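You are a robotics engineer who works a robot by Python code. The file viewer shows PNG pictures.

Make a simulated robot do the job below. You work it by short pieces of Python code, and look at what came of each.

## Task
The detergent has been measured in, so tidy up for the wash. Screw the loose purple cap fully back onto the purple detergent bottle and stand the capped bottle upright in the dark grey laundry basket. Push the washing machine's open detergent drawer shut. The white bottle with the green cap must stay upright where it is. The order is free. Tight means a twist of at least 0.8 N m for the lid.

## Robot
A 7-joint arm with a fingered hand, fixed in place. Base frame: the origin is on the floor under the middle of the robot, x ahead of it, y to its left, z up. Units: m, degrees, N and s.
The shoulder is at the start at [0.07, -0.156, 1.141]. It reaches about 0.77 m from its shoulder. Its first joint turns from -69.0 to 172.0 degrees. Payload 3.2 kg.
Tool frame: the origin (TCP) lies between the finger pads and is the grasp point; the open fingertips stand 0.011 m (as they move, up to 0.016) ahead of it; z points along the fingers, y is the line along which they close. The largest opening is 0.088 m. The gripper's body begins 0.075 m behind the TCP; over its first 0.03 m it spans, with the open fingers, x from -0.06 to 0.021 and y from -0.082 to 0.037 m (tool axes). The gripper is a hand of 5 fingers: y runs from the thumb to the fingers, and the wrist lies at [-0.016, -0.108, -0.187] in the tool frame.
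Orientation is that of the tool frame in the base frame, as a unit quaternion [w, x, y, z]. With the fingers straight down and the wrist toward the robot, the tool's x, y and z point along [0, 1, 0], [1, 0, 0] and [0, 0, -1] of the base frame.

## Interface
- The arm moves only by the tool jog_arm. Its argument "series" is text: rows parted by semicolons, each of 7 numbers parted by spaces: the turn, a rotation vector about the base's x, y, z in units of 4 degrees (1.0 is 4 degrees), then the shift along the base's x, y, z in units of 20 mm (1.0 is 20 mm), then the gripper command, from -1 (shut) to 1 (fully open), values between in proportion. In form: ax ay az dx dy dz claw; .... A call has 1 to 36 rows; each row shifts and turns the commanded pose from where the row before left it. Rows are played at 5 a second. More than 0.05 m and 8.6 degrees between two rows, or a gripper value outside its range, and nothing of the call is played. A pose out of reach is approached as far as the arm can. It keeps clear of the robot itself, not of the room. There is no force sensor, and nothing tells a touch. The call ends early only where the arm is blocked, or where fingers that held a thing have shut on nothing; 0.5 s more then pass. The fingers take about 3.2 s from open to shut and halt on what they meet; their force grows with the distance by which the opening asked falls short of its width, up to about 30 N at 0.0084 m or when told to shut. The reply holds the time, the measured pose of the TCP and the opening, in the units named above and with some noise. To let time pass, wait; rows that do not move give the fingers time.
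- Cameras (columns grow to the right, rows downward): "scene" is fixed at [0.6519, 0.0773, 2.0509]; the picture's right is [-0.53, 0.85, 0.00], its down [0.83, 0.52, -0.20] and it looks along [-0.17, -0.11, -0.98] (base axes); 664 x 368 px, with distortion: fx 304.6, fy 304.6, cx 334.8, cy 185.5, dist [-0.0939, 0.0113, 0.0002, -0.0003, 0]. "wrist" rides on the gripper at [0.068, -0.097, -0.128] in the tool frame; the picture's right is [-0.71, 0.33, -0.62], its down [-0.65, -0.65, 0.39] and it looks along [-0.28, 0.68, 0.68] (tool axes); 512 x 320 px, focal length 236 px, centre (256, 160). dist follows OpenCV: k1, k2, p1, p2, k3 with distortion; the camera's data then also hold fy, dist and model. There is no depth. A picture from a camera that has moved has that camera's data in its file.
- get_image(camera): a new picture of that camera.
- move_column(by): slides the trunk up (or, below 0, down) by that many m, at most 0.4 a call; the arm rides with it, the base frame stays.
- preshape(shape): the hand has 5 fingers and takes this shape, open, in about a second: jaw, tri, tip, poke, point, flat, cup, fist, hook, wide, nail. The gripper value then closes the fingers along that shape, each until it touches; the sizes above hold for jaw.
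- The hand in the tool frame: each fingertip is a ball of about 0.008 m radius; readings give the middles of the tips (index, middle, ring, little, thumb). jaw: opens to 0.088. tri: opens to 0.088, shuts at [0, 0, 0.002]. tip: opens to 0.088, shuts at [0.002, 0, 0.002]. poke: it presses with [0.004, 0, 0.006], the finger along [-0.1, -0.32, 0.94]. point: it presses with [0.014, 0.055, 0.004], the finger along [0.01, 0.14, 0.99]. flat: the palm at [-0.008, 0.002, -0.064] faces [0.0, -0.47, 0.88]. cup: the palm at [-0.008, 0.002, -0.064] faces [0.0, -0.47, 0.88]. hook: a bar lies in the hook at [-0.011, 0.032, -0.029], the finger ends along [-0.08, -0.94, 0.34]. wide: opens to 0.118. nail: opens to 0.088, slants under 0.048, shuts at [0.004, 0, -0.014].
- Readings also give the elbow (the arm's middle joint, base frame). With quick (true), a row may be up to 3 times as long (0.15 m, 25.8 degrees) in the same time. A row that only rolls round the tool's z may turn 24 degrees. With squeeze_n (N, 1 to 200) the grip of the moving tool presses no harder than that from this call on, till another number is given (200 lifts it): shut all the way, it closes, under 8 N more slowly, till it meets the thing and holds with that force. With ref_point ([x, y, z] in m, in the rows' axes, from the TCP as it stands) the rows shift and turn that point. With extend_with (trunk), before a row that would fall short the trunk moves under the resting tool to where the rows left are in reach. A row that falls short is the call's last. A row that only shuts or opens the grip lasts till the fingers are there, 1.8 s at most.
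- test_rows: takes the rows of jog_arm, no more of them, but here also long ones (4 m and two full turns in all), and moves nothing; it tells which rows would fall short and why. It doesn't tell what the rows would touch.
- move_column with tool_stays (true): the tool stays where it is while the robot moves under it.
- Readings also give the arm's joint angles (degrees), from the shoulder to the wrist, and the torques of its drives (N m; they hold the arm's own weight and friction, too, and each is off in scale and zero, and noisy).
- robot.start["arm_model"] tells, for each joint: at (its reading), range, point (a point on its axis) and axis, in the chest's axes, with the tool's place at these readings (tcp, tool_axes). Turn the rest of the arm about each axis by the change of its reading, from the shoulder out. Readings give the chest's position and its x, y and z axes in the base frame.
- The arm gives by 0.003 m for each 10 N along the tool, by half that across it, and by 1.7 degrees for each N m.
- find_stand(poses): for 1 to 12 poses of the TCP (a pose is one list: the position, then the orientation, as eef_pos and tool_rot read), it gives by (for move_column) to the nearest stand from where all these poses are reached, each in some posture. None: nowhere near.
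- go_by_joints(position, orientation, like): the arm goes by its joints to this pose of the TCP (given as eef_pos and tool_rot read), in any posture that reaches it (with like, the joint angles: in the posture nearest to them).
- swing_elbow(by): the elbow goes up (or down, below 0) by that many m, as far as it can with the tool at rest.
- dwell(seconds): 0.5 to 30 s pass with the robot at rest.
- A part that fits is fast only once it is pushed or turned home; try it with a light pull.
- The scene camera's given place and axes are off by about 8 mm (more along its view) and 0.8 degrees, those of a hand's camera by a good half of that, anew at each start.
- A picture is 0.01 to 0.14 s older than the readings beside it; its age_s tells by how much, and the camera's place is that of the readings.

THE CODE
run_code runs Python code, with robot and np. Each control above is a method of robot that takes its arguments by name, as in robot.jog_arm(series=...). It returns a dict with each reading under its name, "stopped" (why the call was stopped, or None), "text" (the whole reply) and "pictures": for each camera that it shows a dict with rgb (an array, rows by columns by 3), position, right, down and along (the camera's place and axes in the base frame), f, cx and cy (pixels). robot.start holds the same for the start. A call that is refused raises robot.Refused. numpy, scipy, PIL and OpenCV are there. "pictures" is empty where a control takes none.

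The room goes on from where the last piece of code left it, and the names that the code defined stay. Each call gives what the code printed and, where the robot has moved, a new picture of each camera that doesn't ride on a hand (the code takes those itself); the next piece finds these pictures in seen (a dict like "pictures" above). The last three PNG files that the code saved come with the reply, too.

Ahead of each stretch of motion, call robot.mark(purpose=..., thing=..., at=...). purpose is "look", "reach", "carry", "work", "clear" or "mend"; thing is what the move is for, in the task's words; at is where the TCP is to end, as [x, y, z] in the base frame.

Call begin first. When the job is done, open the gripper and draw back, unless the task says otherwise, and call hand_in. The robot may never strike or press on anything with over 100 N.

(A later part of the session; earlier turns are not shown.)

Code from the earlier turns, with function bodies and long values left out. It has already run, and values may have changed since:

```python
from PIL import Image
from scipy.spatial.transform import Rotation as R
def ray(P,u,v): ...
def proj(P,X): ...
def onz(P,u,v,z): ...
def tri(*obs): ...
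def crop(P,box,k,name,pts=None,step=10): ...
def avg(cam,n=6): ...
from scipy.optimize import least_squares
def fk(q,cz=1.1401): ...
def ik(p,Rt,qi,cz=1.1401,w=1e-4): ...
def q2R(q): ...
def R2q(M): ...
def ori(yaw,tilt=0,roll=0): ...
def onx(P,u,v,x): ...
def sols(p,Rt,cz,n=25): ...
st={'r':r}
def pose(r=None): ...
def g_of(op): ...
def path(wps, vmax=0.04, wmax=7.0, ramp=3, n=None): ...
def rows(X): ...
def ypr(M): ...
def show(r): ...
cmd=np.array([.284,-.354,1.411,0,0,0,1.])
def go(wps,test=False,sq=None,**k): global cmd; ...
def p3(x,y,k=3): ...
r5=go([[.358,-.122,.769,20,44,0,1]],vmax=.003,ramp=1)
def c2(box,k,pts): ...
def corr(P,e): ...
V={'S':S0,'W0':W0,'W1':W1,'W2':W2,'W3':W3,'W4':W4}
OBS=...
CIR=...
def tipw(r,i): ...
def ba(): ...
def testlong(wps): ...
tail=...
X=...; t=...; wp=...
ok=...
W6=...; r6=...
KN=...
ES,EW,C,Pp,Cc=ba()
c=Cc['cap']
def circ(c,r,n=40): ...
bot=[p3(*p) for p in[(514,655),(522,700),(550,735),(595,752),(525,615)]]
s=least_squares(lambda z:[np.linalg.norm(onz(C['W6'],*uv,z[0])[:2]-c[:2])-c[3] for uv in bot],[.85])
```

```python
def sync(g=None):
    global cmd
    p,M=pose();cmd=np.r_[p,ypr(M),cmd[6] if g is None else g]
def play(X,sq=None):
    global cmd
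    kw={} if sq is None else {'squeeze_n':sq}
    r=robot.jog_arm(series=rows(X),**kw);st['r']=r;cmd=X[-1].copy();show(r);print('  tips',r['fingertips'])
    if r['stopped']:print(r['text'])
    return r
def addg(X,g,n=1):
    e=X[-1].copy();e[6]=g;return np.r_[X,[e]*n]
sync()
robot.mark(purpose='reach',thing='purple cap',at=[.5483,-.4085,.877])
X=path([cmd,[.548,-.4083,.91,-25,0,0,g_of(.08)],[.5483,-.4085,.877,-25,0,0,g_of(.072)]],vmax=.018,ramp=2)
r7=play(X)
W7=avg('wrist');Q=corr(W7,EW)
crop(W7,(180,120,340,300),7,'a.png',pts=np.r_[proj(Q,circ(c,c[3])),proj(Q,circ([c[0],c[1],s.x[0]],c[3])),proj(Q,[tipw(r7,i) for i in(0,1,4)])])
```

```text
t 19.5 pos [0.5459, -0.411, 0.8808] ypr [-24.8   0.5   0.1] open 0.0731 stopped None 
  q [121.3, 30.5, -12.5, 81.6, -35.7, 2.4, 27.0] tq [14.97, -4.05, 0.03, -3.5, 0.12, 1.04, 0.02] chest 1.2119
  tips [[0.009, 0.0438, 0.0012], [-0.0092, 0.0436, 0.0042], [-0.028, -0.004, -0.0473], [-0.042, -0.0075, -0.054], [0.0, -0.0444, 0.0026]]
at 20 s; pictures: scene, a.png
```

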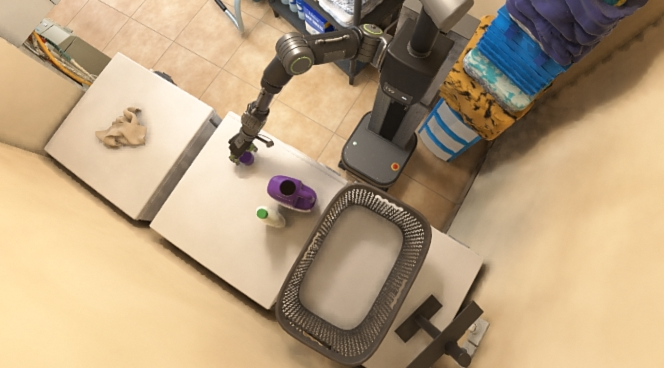

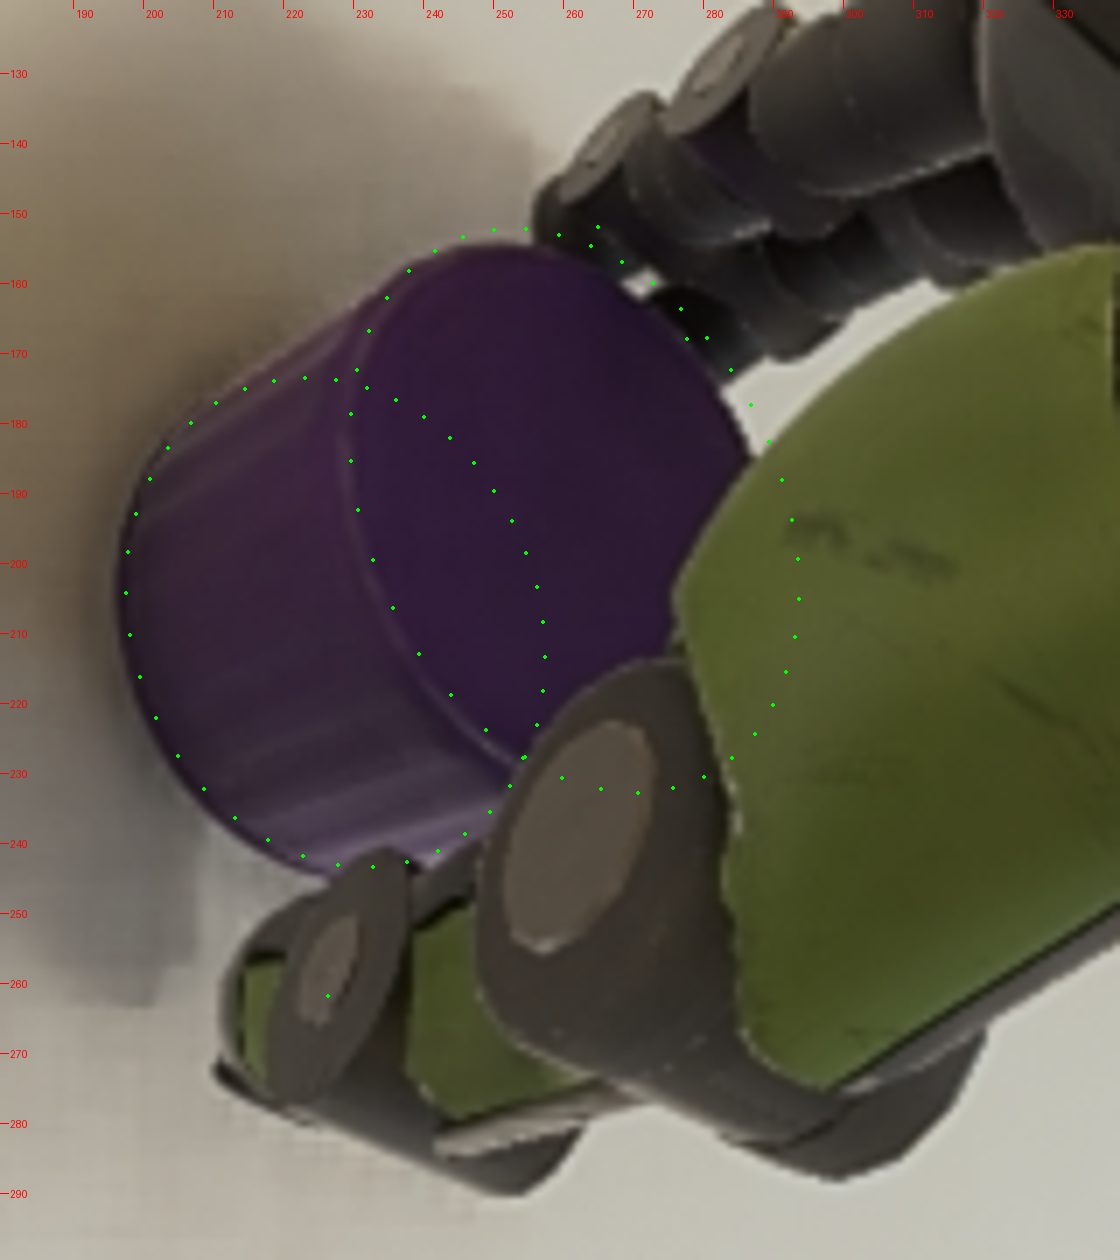

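```python
V['W7']=W7
CIR['cap']['W7']=c2((180,120),7,[(500,243),(570,253),(640,292),(700,355),(745,435),(420,260),(362,330),(340,430),(352,540),(400,660),(470,750)])
ES,EW,C,Pp,Cc=ba();c=Cc['cap']
cmd=np.array([.5461,-.4122,.8782,-24.8,.2,.1,cmd[6]])
tg=[c[0],c[1]-.0005,.874]
robot.mark(purpose='reach',thing='purple cap',at=tg)
X=np.array([cmd,tg+[-25,0,0,g_of(.066)]]);X=addg(X,-1)
r8=play(X,sq=15)
W8=avg('wrist');Q=corr(W8,EW)
crop(W8,(180,120,340,300),7,'a.png',pts=np.r_[proj(Q,circ(c,c[3])),proj(Q,circ([c[0],c[1],c[2]-.041],c[3])),proj(Q,[tipw(r8,i) for i in(0,1,4)])])
```

```text
rms 0.48 max 2.3 scene [ 0.0061  0.0017 -0.0016] [-0.8271 -0.1416  0.8721] wrist [0.0019 0.0018 0.0094] [-0.1313 -0.0096  0.0193] sd [0.0013 0.0011 0.0015] [0.1367 0.1095 0.1608]
label [ 0.5289 -0.0885  0.9446]
labelTR [ 0.5555 -0.2136  0.9523]
labelBR [ 0.5768 -0.2098  0.8391]
labelBL [ 0.5259 -0.09    0.8726]
dispTL [ 0.4067 -0.2913  0.8021]
dispBL [ 0.4076 -0.2925  0.775 ]
green [ 0.6942 -0.1693  1.0884]
drTR [ 0.2859 -0.1927  0.8144]
drTL [ 0.2844 -0.0216  0.8176]
wBL [ 0.9969 -0.0078  0.8478]
dd1 [0.3968 0.0504 0.8116]
dd2 [0.3931 0.0475 0.7565]
wBR [ 0.992  -0.6006  0.8517]
cBL [ 1.0005 -0.6703  0.8496]
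mouth [ 0.5809 -0.1417  1.1024  0.0255] sd [0.0013 0.0013 0.0015 0.0003]
cap [ 0.5488 -0.4091  0.8917  0.0273] sd [0.001  0.0013 0.0022 0.0004]
t 22.6 pos [0.5504, -0.4071, 0.8779] ypr [-25.2  -0.1  -0.4] open 0.049 stopped None 
  q [119.7, 29.0, -12.3, 80.4, -34.6, 1.9, 27.8] tq [14.26, -2.92, -0.14, -3.34, 0.03, 0.63, -0.02] chest 1.2119
  tips [[0.0092, 0.0306, 0.0031], [-0.0102, 0.0293, 0.0032], [-0.028, -0.0037, -0.0509], [-0.0415, -0.0068, -0.0562], [-0.0015, -0.0365, 0.0019]]
at 23 s; pictures: scene, a.png
```

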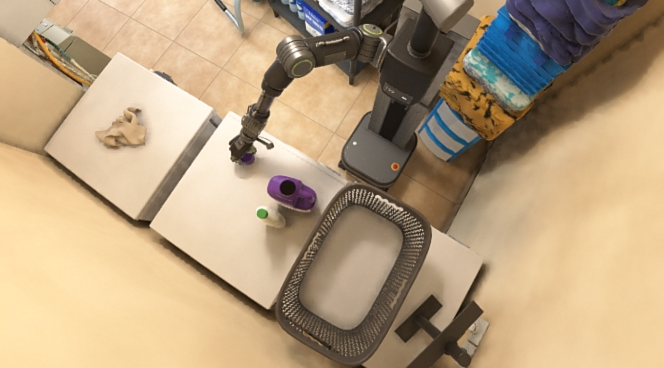

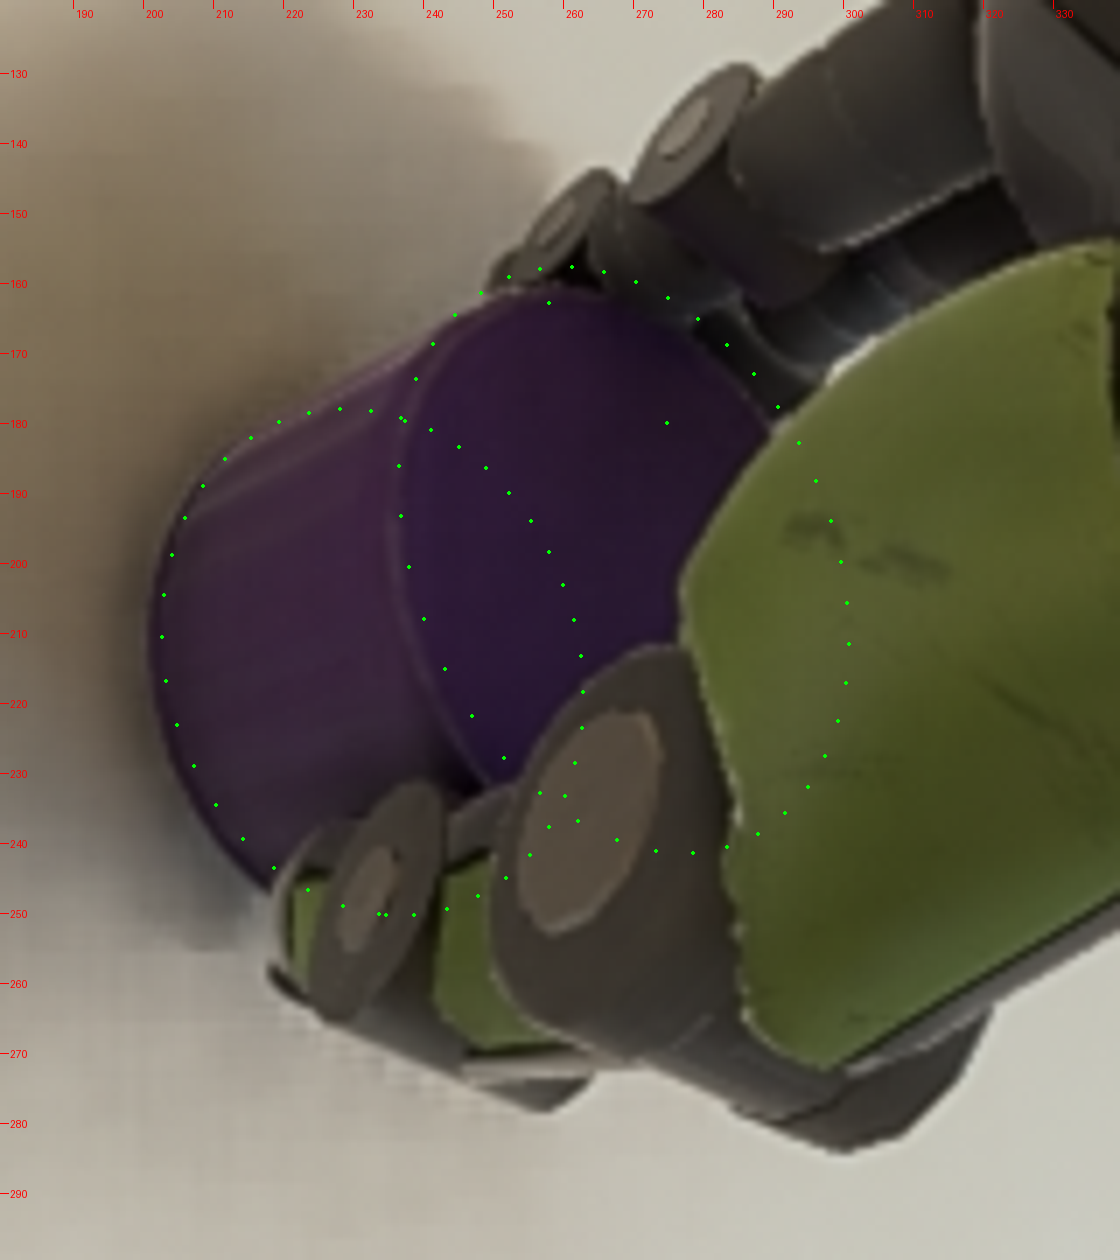

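```python
MO=Cc['mouth'].copy()
def capc(r):
    t=np.array(r['fingertips'])[[0,1,4],:2]
    s=least_squares(lambda c:np.linalg.norm(t-c[:2],axis=1)-c[2],[0,0,.034]);return s.x
print(capc(r8))
off=np.array([.001,-.003,0])
def at(yaw,z,g=-1,tilt=0,roll=0):
    p=np.r_[MO[:2],z]-ori(yaw,tilt,roll)@off;return list(p)+[yaw,tilt,roll,g]
wp=[[.549,-.405,.94,-20,0,0,-1],[.55,-.32,1.13,18,0,0,-1],[.57,-.19,1.185,62,0,0,-1],at(80,1.168)]
X=path([cmd]+wp,vmax=.035,wmax=7.5)
tail=[at(y,1.12) for y in(80,40,0,-45,-90)]
t=robot.test_rows(series=rows(np.r_[X,tail]))['text'];print(len(X),t)
if t.startswith('every'):
    robot.mark(purpose='carry',thing='purple cap',at=wp[-1][:3])
    r9=play(X)
    W9=avg('wrist');Q=corr(W9,EW);print(capc(r9))
    crop(W9,(130,120,340,300),7,'a.png',pts=np.r_[proj(Q,circ(MO,MO[3]))]);Image.fromarray(W9['rgb']).resize((1536,960),Image.BICUBIC).save('w.png')
    S9=avg('scene');crop(S9,(220,130,340,240),9,'b.png')
```

```text
[ 0.0017 -0.0026  0.034 ]
20 every row is in reach
fingertips at the last pose, as now bent (base frame): [[0.59, -0.173, 1.119], [0.571, -0.172, 1.119], [0.553, -0.138, 1.173], [0.54, -0.135, 1.178], [0.58, -0.105, 1.12]]
t 27.1 pos [0.5836, -0.1369, 1.1703] ypr [80. -0.  0.] open 0.0477 stopped None 
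  q [120.9, 26.1, 46.7, 39.8, -15.6, -85.1, -75.5] tq [16.7, -1.1, 3.09, -2.93, 1.03, 0.24, 0.02] chest 1.212
  tips [[0.0097, 0.0324, 0.0029], [-0.0086, 0.0305, 0.0023], [-0.0293, -0.0035, -0.0555], [-0.0421, -0.0053, -0.0603], [-0.0003, -0.0356, 0.0034]]
[ 0.004  -0.0015  0.0344]
at 27 s; pictures: scene, a.png, w.png, b.png
```

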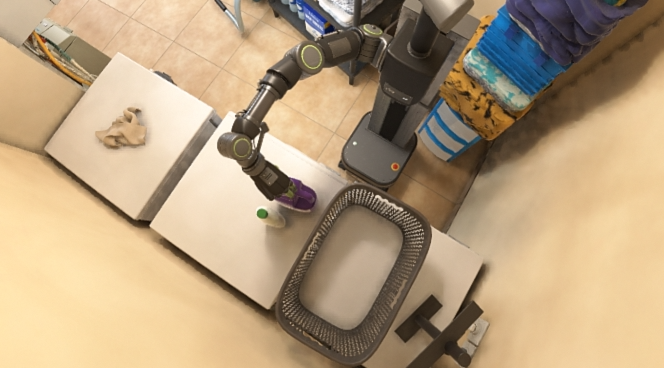

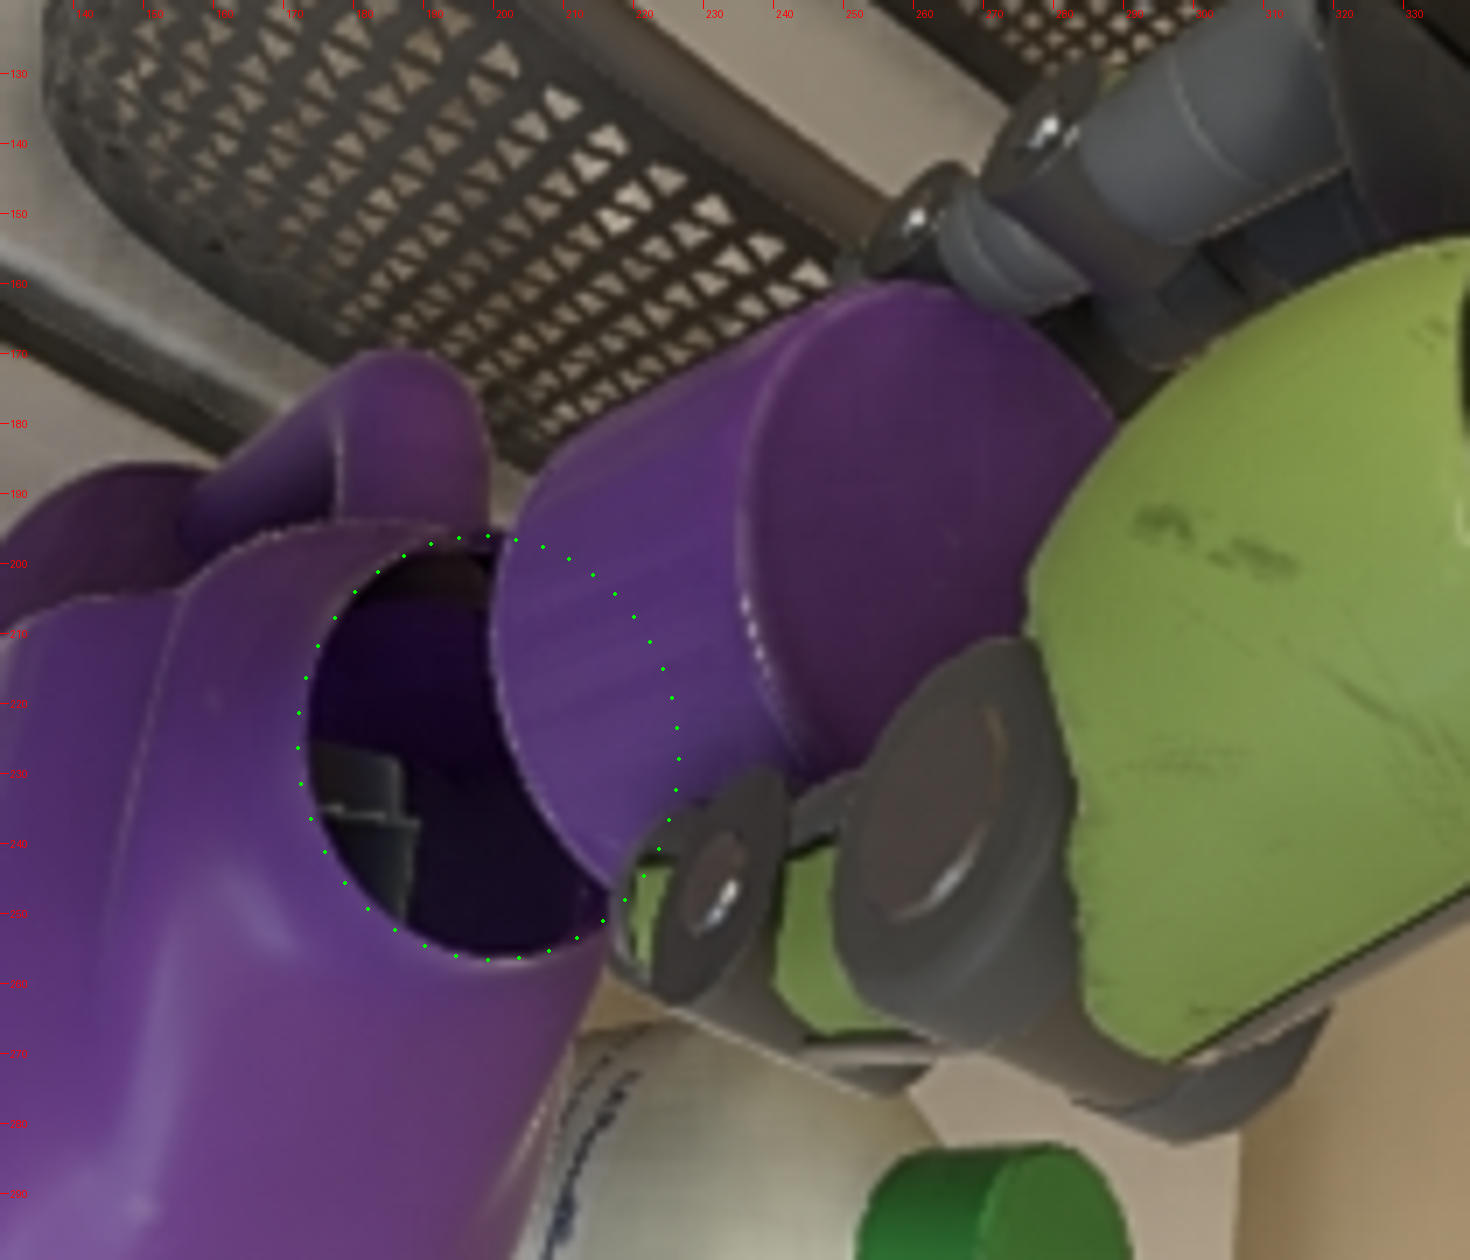

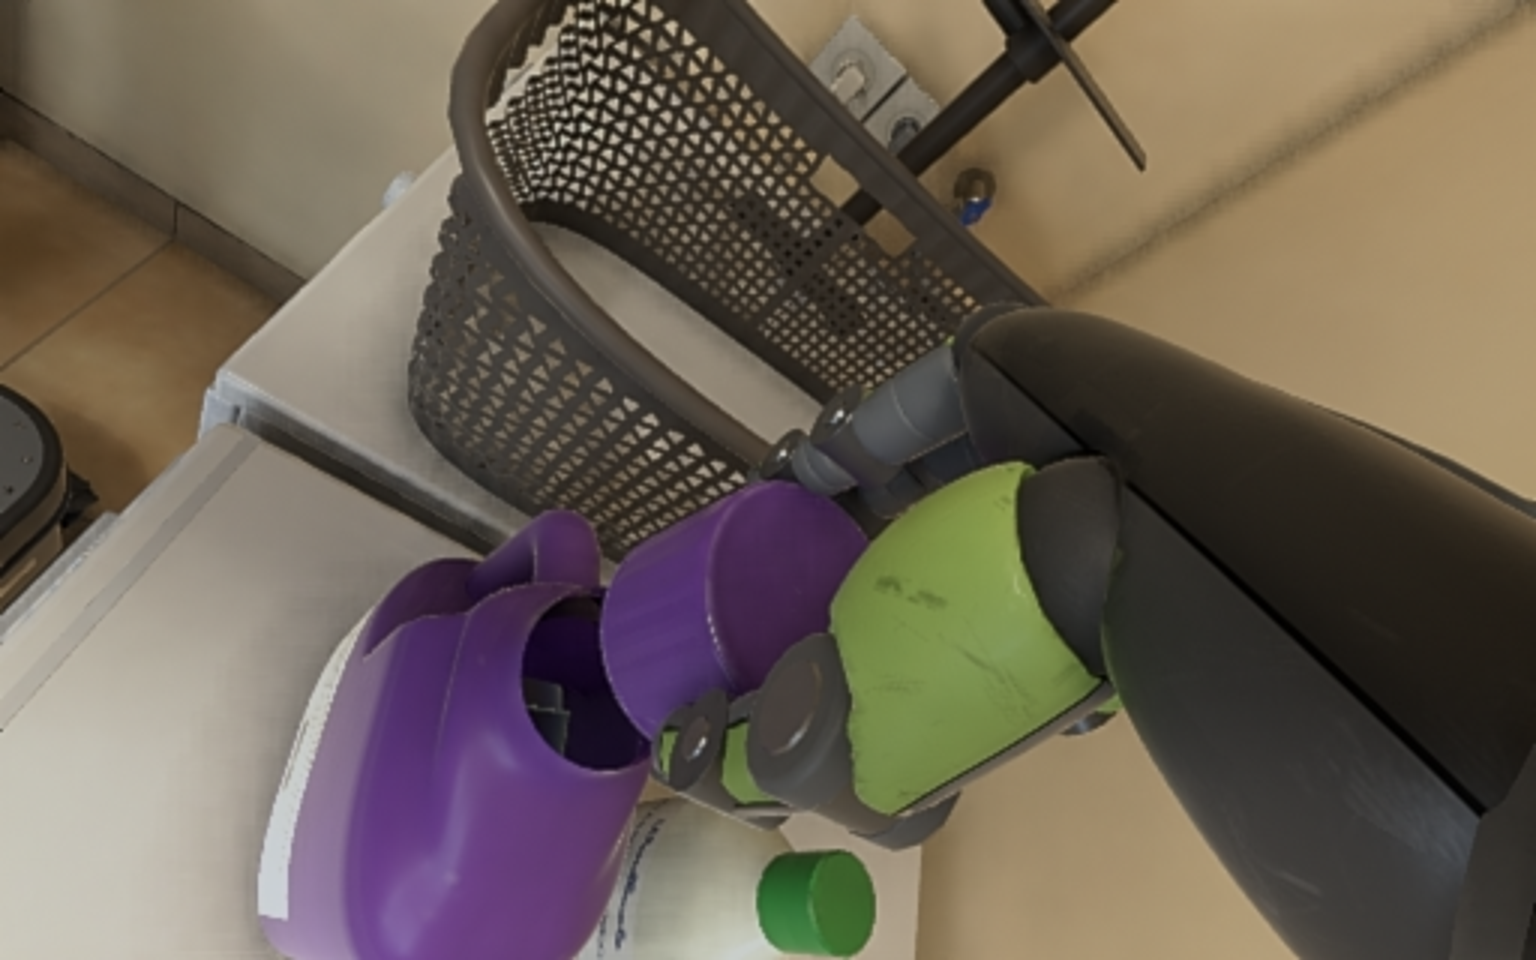

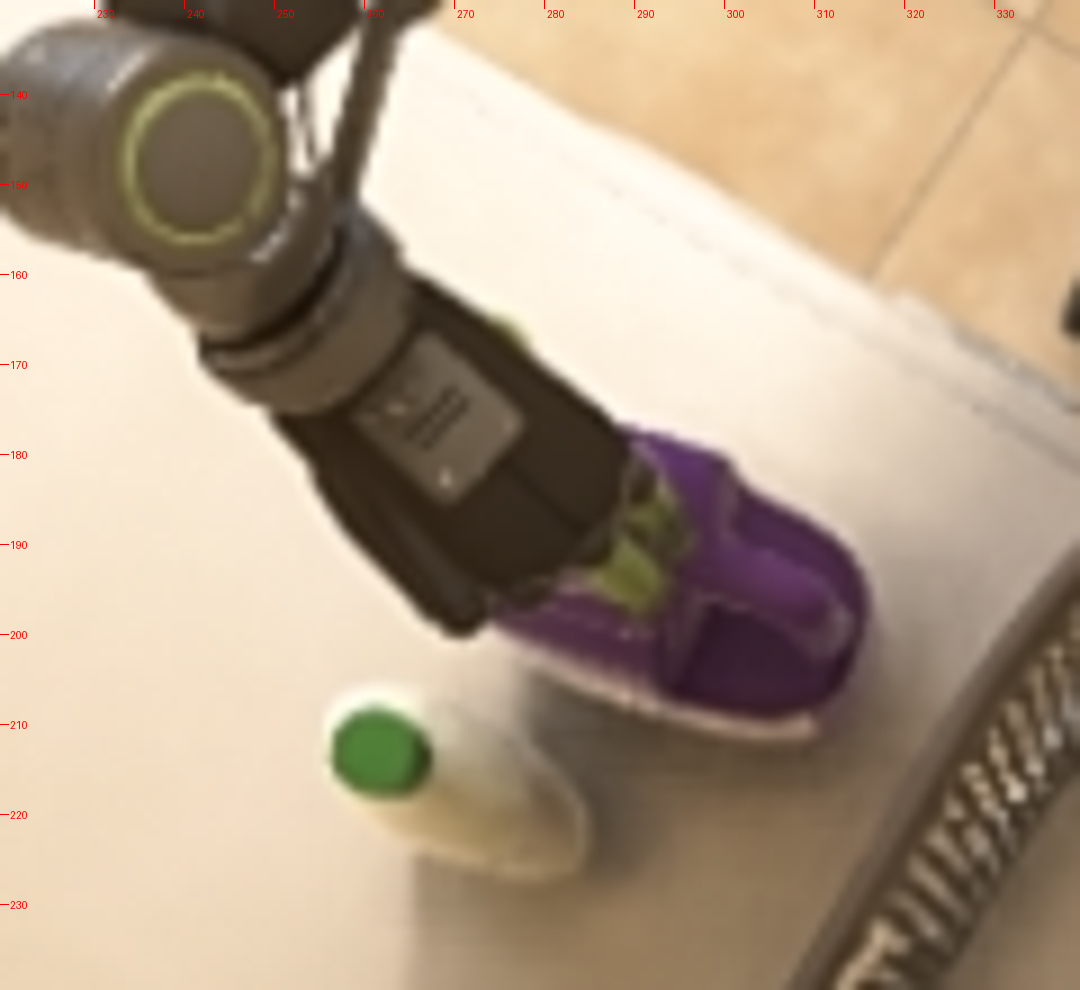

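```python
V['W9']=W9
B=(130,120)
CIR['mouth']['W9']=c2(B,7,[(470,537),(410,553),(360,590),(322,650),(306,730),(316,815),(350,880),(400,928),(460,955),(510,958),(570,942),(605,920)])
OBS['green']['W9']=p3(842,903)
OBS['labelTR']['W9']=p3(288,919);OBS['labelBR']['W9']=p3(259,913)
ES,EW,C,Pp,Cc=ba();MO=Cc['mouth'].copy()
crop(W9,(190,150,300,255),12,'a.png');crop(W8,(190,150,300,255),12,'b.png')
```

```text
rms 0.48 max 2.3 scene [ 0.0056  0.002  -0.0022] [-0.8214 -0.1123  0.877 ] wrist [0.0018 0.0017 0.0094] [-0.1466 -0.0455  0.0268] sd [0.001  0.0009 0.001 ] [0.1124 0.1028 0.1093]
label [ 0.529  -0.0882  0.9445]
labelTR [ 0.5599 -0.2123  0.9458]
labelBR [ 0.56   -0.2122  0.8673]
labelBL [ 0.5254 -0.0899  0.8736]
dispTL [ 0.4066 -0.291   0.802 ]
dispBL [ 0.4075 -0.2921  0.7749]
green [ 0.6949 -0.17    1.0883]
drTR [ 0.2859 -0.1924  0.8146]
drTL [ 0.2844 -0.0214  0.8176]
wBL [ 0.9972 -0.0076  0.8476]
dd1 [0.3968 0.0507 0.8116]
dd2 [0.3931 0.0479 0.7565]
wBR [ 0.9923 -0.6006  0.8513]
cBL [ 1.0009 -0.6704  0.8491]
mouth [ 0.5811 -0.1414  1.1023  0.0255] sd [0.0007 0.0008 0.0014 0.0002]
cap [ 0.5488 -0.4089  0.8917  0.0273] sd [0.0009 0.0011 0.0022 0.0004]
at 27 s; pictures: a.png, b.png
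```

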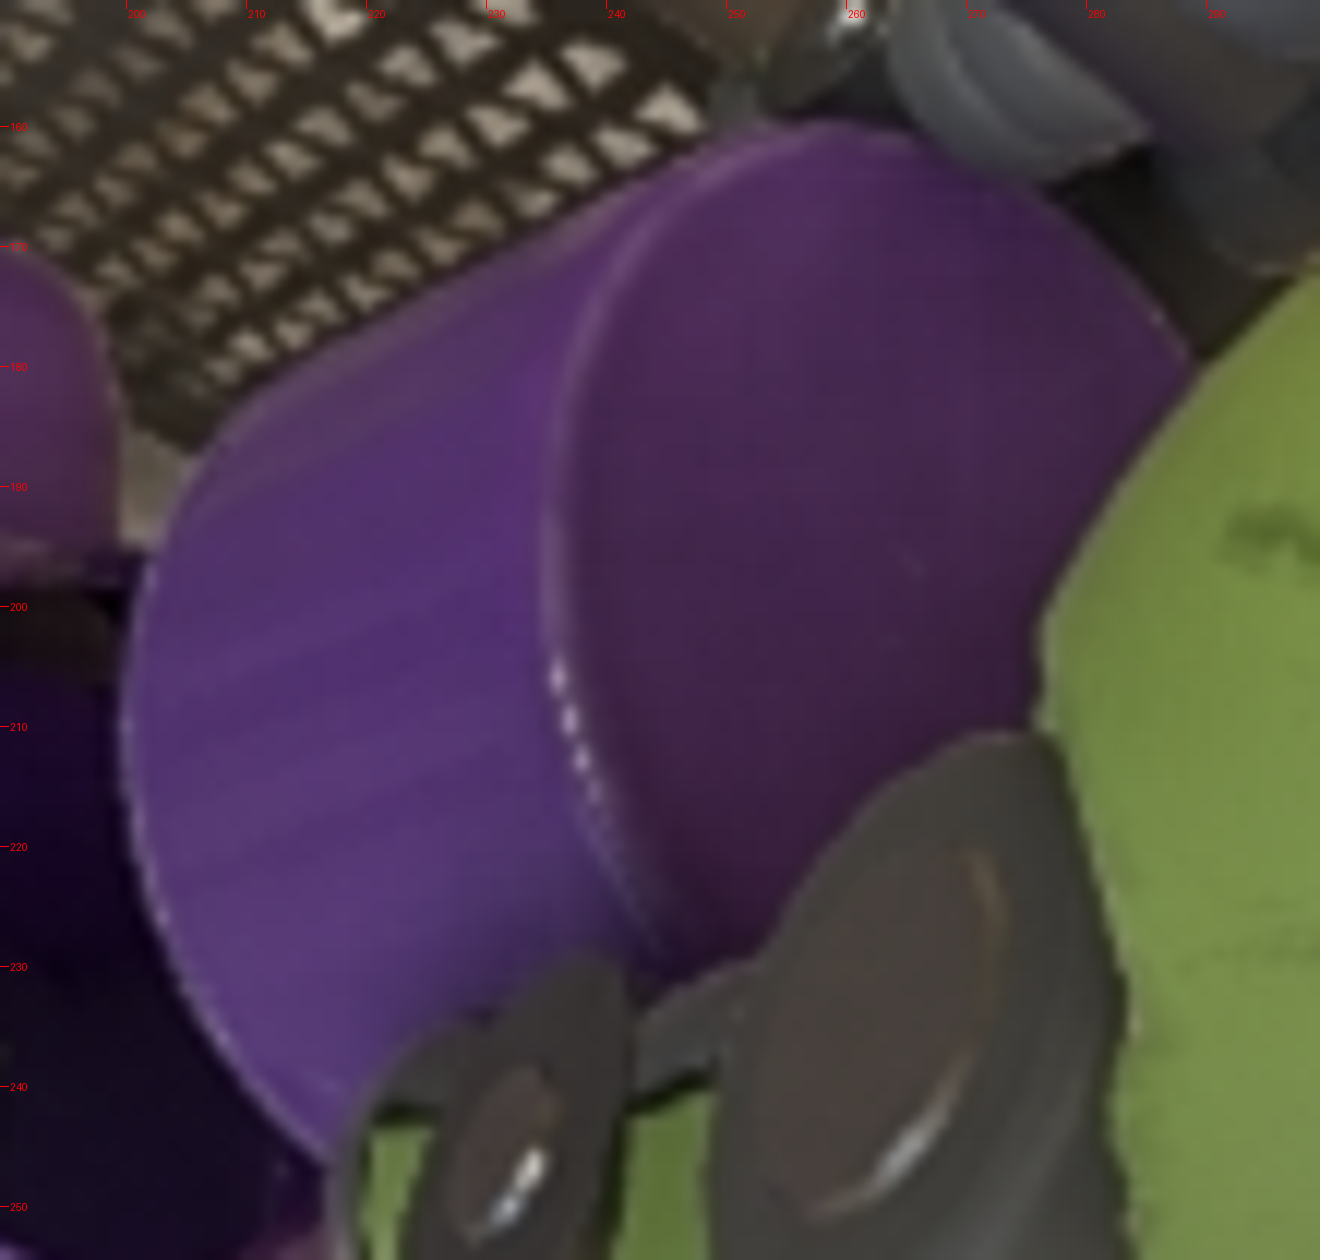

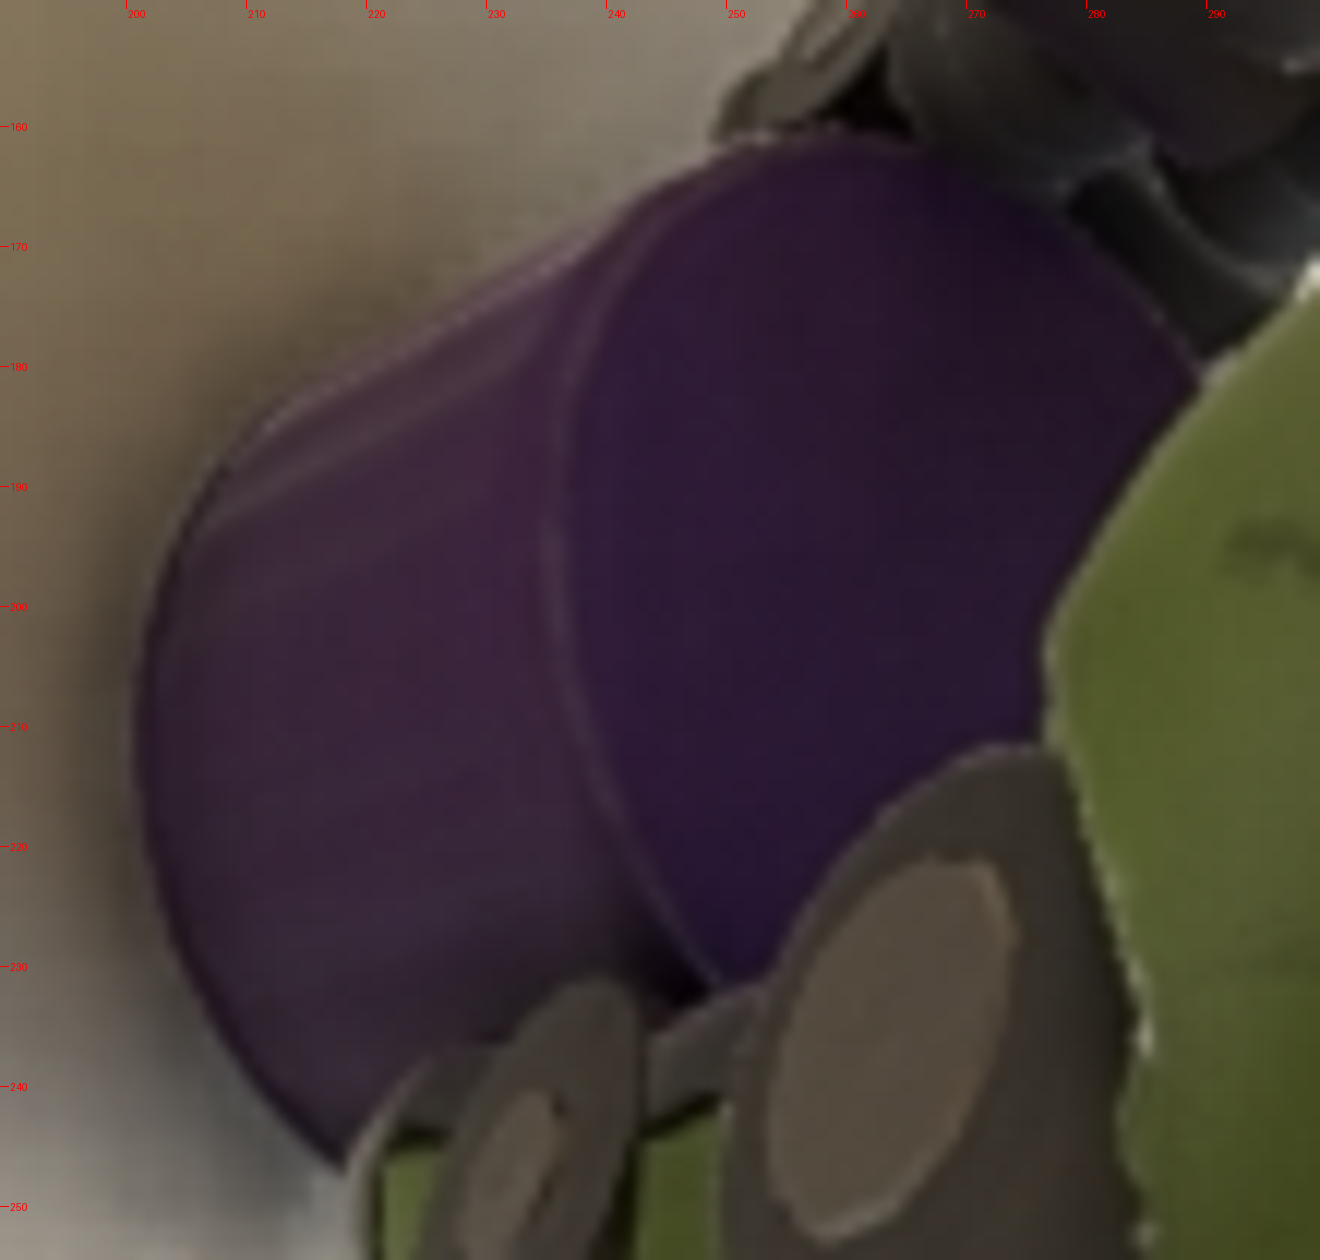

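```python
def fitcap(W,r,top,bot,rad=.0273,h=.040):
    Q=corr(W,EW);p,M=pose(r)
    def f(x):
        Rc=R.from_rotvec([x[3],x[4],0]).as_matrix();out=[]
        for pts,z in((top,-h),(bot,0)):
            A=proj(Q,p+(x[:3]+circ([0,0,z],rad,720)@Rc.T)@M.T);cen=A.mean(0)
            for uv in pts:
                i=np.argmin(np.linalg.norm(A-uv,axis=1));d=A[(i+1)%720]-A[i-1];d/=np.linalg.norm(d);w_=uv-A[i];out.append((d[0]*w_[1]-d[1]*w_[0])/.6)
        return np.r_[out,x[3:5]/np.radians(4),(x[2]-.027)/.002]
    s=least_squares(f,[0,0,.027,0,0],x_scale=.01);print('cap bottom centre (tool)',s.x[:3],'tilt',np.degrees(s.x[3:]),'rms',np.sqrt(np.mean(s.fun**2)));return s.x
B=(190,150)
x8=fitcap(W8,r8,c2(B,12,[(850,135),(1000,182),(1100,255),(1190,365),(740,155),(620,270),(560,430),(550,580),(575,730),(640,880),(710,980)]),c2(B,12,[(215,470),(160,590),(134,730),(145,860),(195,990),(260,1095),(335,1170)]))
x9=fitcap(W9,r9,c2(B,12,[(850,119),(1000,167),(1100,243),(1185,350),(730,150),(620,255),(560,420),(547,580),(570,740),(635,890)]),c2(B,12,[(200,465),(148,575),(120,720),(133,850),(180,985),(245,1085),(320,1160)]))
p,M=pose(r9);print('mouth in tool',M.T@(MO[:3]-p),'cmd',cmd)
```

```text
cap bottom centre (tool) [-0.0012 -0.0028  0.027 ] tilt [-0.7328  2.5284] rms 0.3511177761675989
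cap bottom centre (tool) [-0.0003 -0.0031  0.0241] tilt [-1.6246  3.3495] rms 0.49407338691675406
mouth in tool [ 0.0017 -0.0049  0.068 ] cmd [ 0.5824 -0.1389  1.168  80.      0.      0.     -1.    ]
at 27 s; pictures: none, as the robot has not moved
```

```python
off=np.array([-.0005,-.002,0])
bias=np.array([.0008,.0018,.0027,0,0,0,0])
tg=np.array(at(80,1.134))-bias
robot.mark(purpose='carry',thing='purple cap',at=list(tg[:3]))
X=path([cmd,np.r_[tg[:2],1.15,tg[3:]],tg],vmax=.012,ramp=2)
r10=play(X)
def look(r,name='a.png',full=None):
    W=avg('wrist',4);Q=corr(W,EW);p,M=pose(r);print('  mouth in tool',M.T@(MO[:3]-p),'meas-cmd',p-cmd[:3],(ypr(M)-cmd[3:6]).round(2))
    crop(W,(150,120,330,290),7,name,pts=proj(Q,circ(MO,MO[3])))
    if full:Image.fromarray(W['rgb']).resize((1536,960),Image.BICUBIC).save(full)
    return W
W10=look(r10)
```

```text
t 28.6 pos [0.5805, -0.1348, 1.1537] ypr [79.6  0.2 -1.1] open 0.0498 stopped None 
  q [121.5, 28.7, 45.7, 45.8, -16.2, -80.1, -76.0] tq [-1.87, -1.3, -3.68, 1.48, -3.03, -1.26, -0.53] chest 1.213
  tips [[0.0092, 0.0333, 0.0024], [-0.0099, 0.0306, 0.0031], [-0.0293, -0.0035, -0.0555], [-0.0421, -0.0053, -0.0603], [-0.0021, -0.036, 0.0016]]
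  mouth in tool [-0.0007 -0.0066  0.0514] meas-cmd [0.0004 0.0063 0.0224] [-0.44  0.22 -1.13]
at 29 s; pictures: scene, a.png
```

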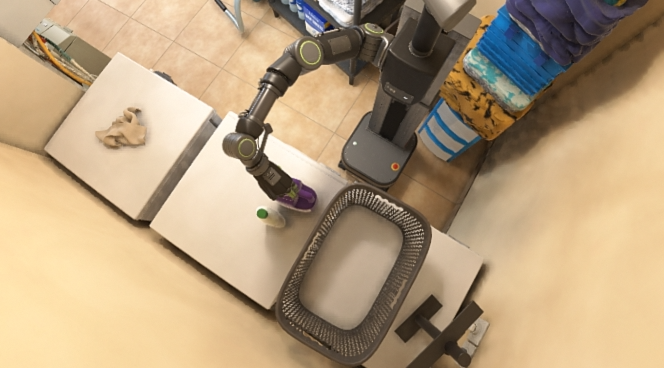

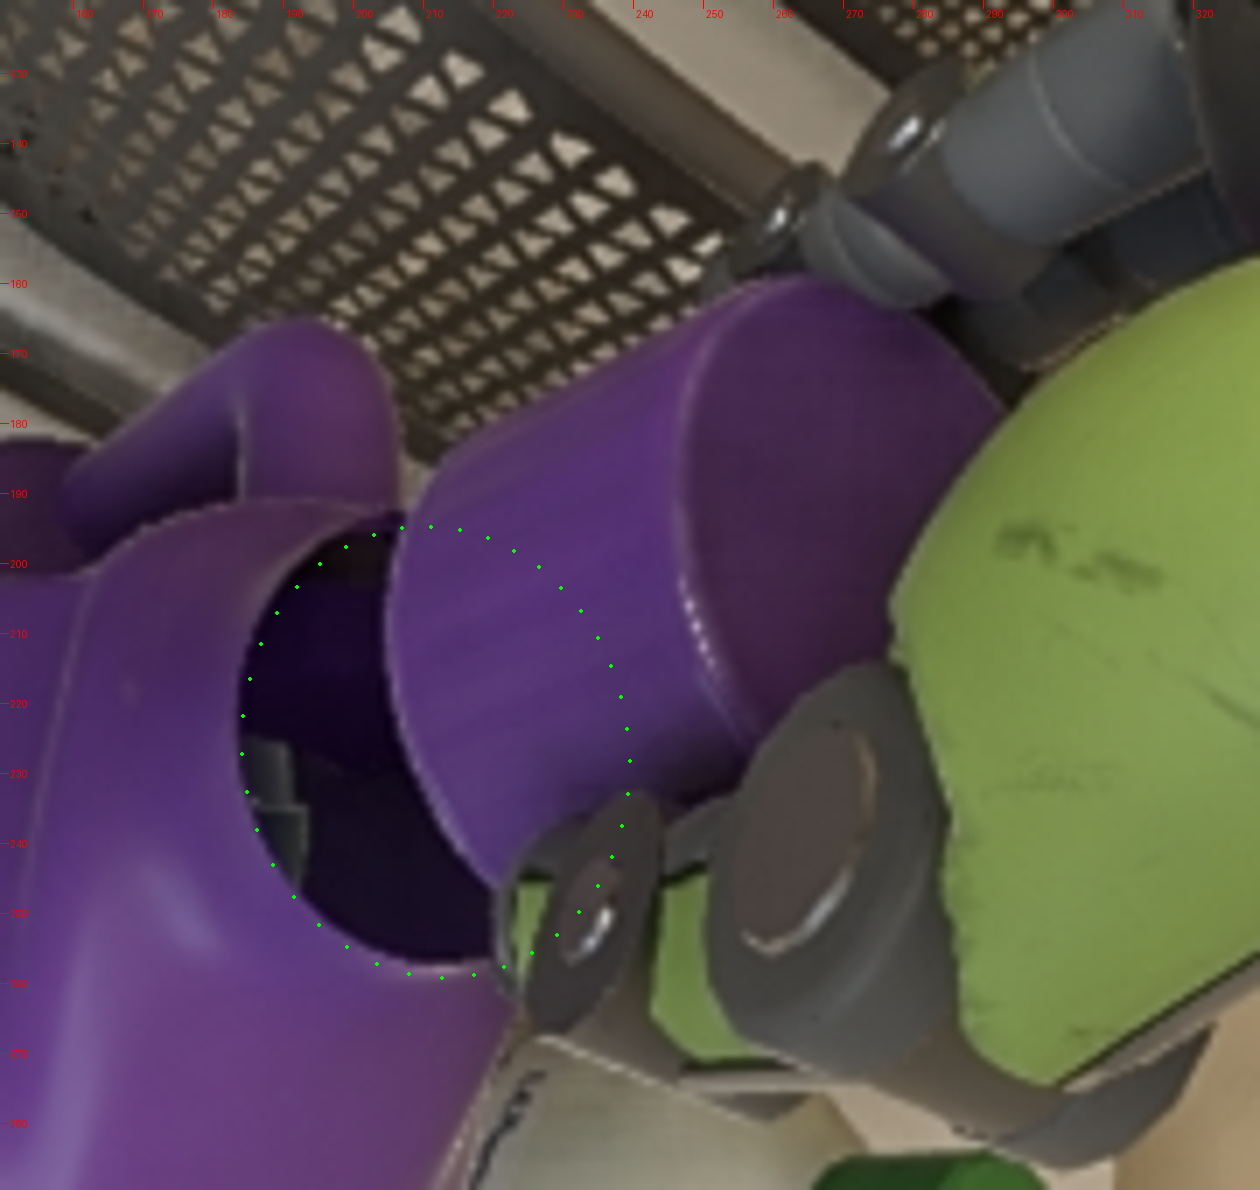

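```python
crop(W10,(190,150,300,255),12,'a.png');Image.fromarray(W10['rgb']).resize((1536,960),Image.BICUBIC).save('w.png')
im=(np.clip(W10['rgb']/255.,0,1)**.5*255).astype(np.uint8);crop({'rgb':im},(170,175,260,270),12,'b.png')
```

```text
at 29 s; pictures: a.png, w.png, b.png
```

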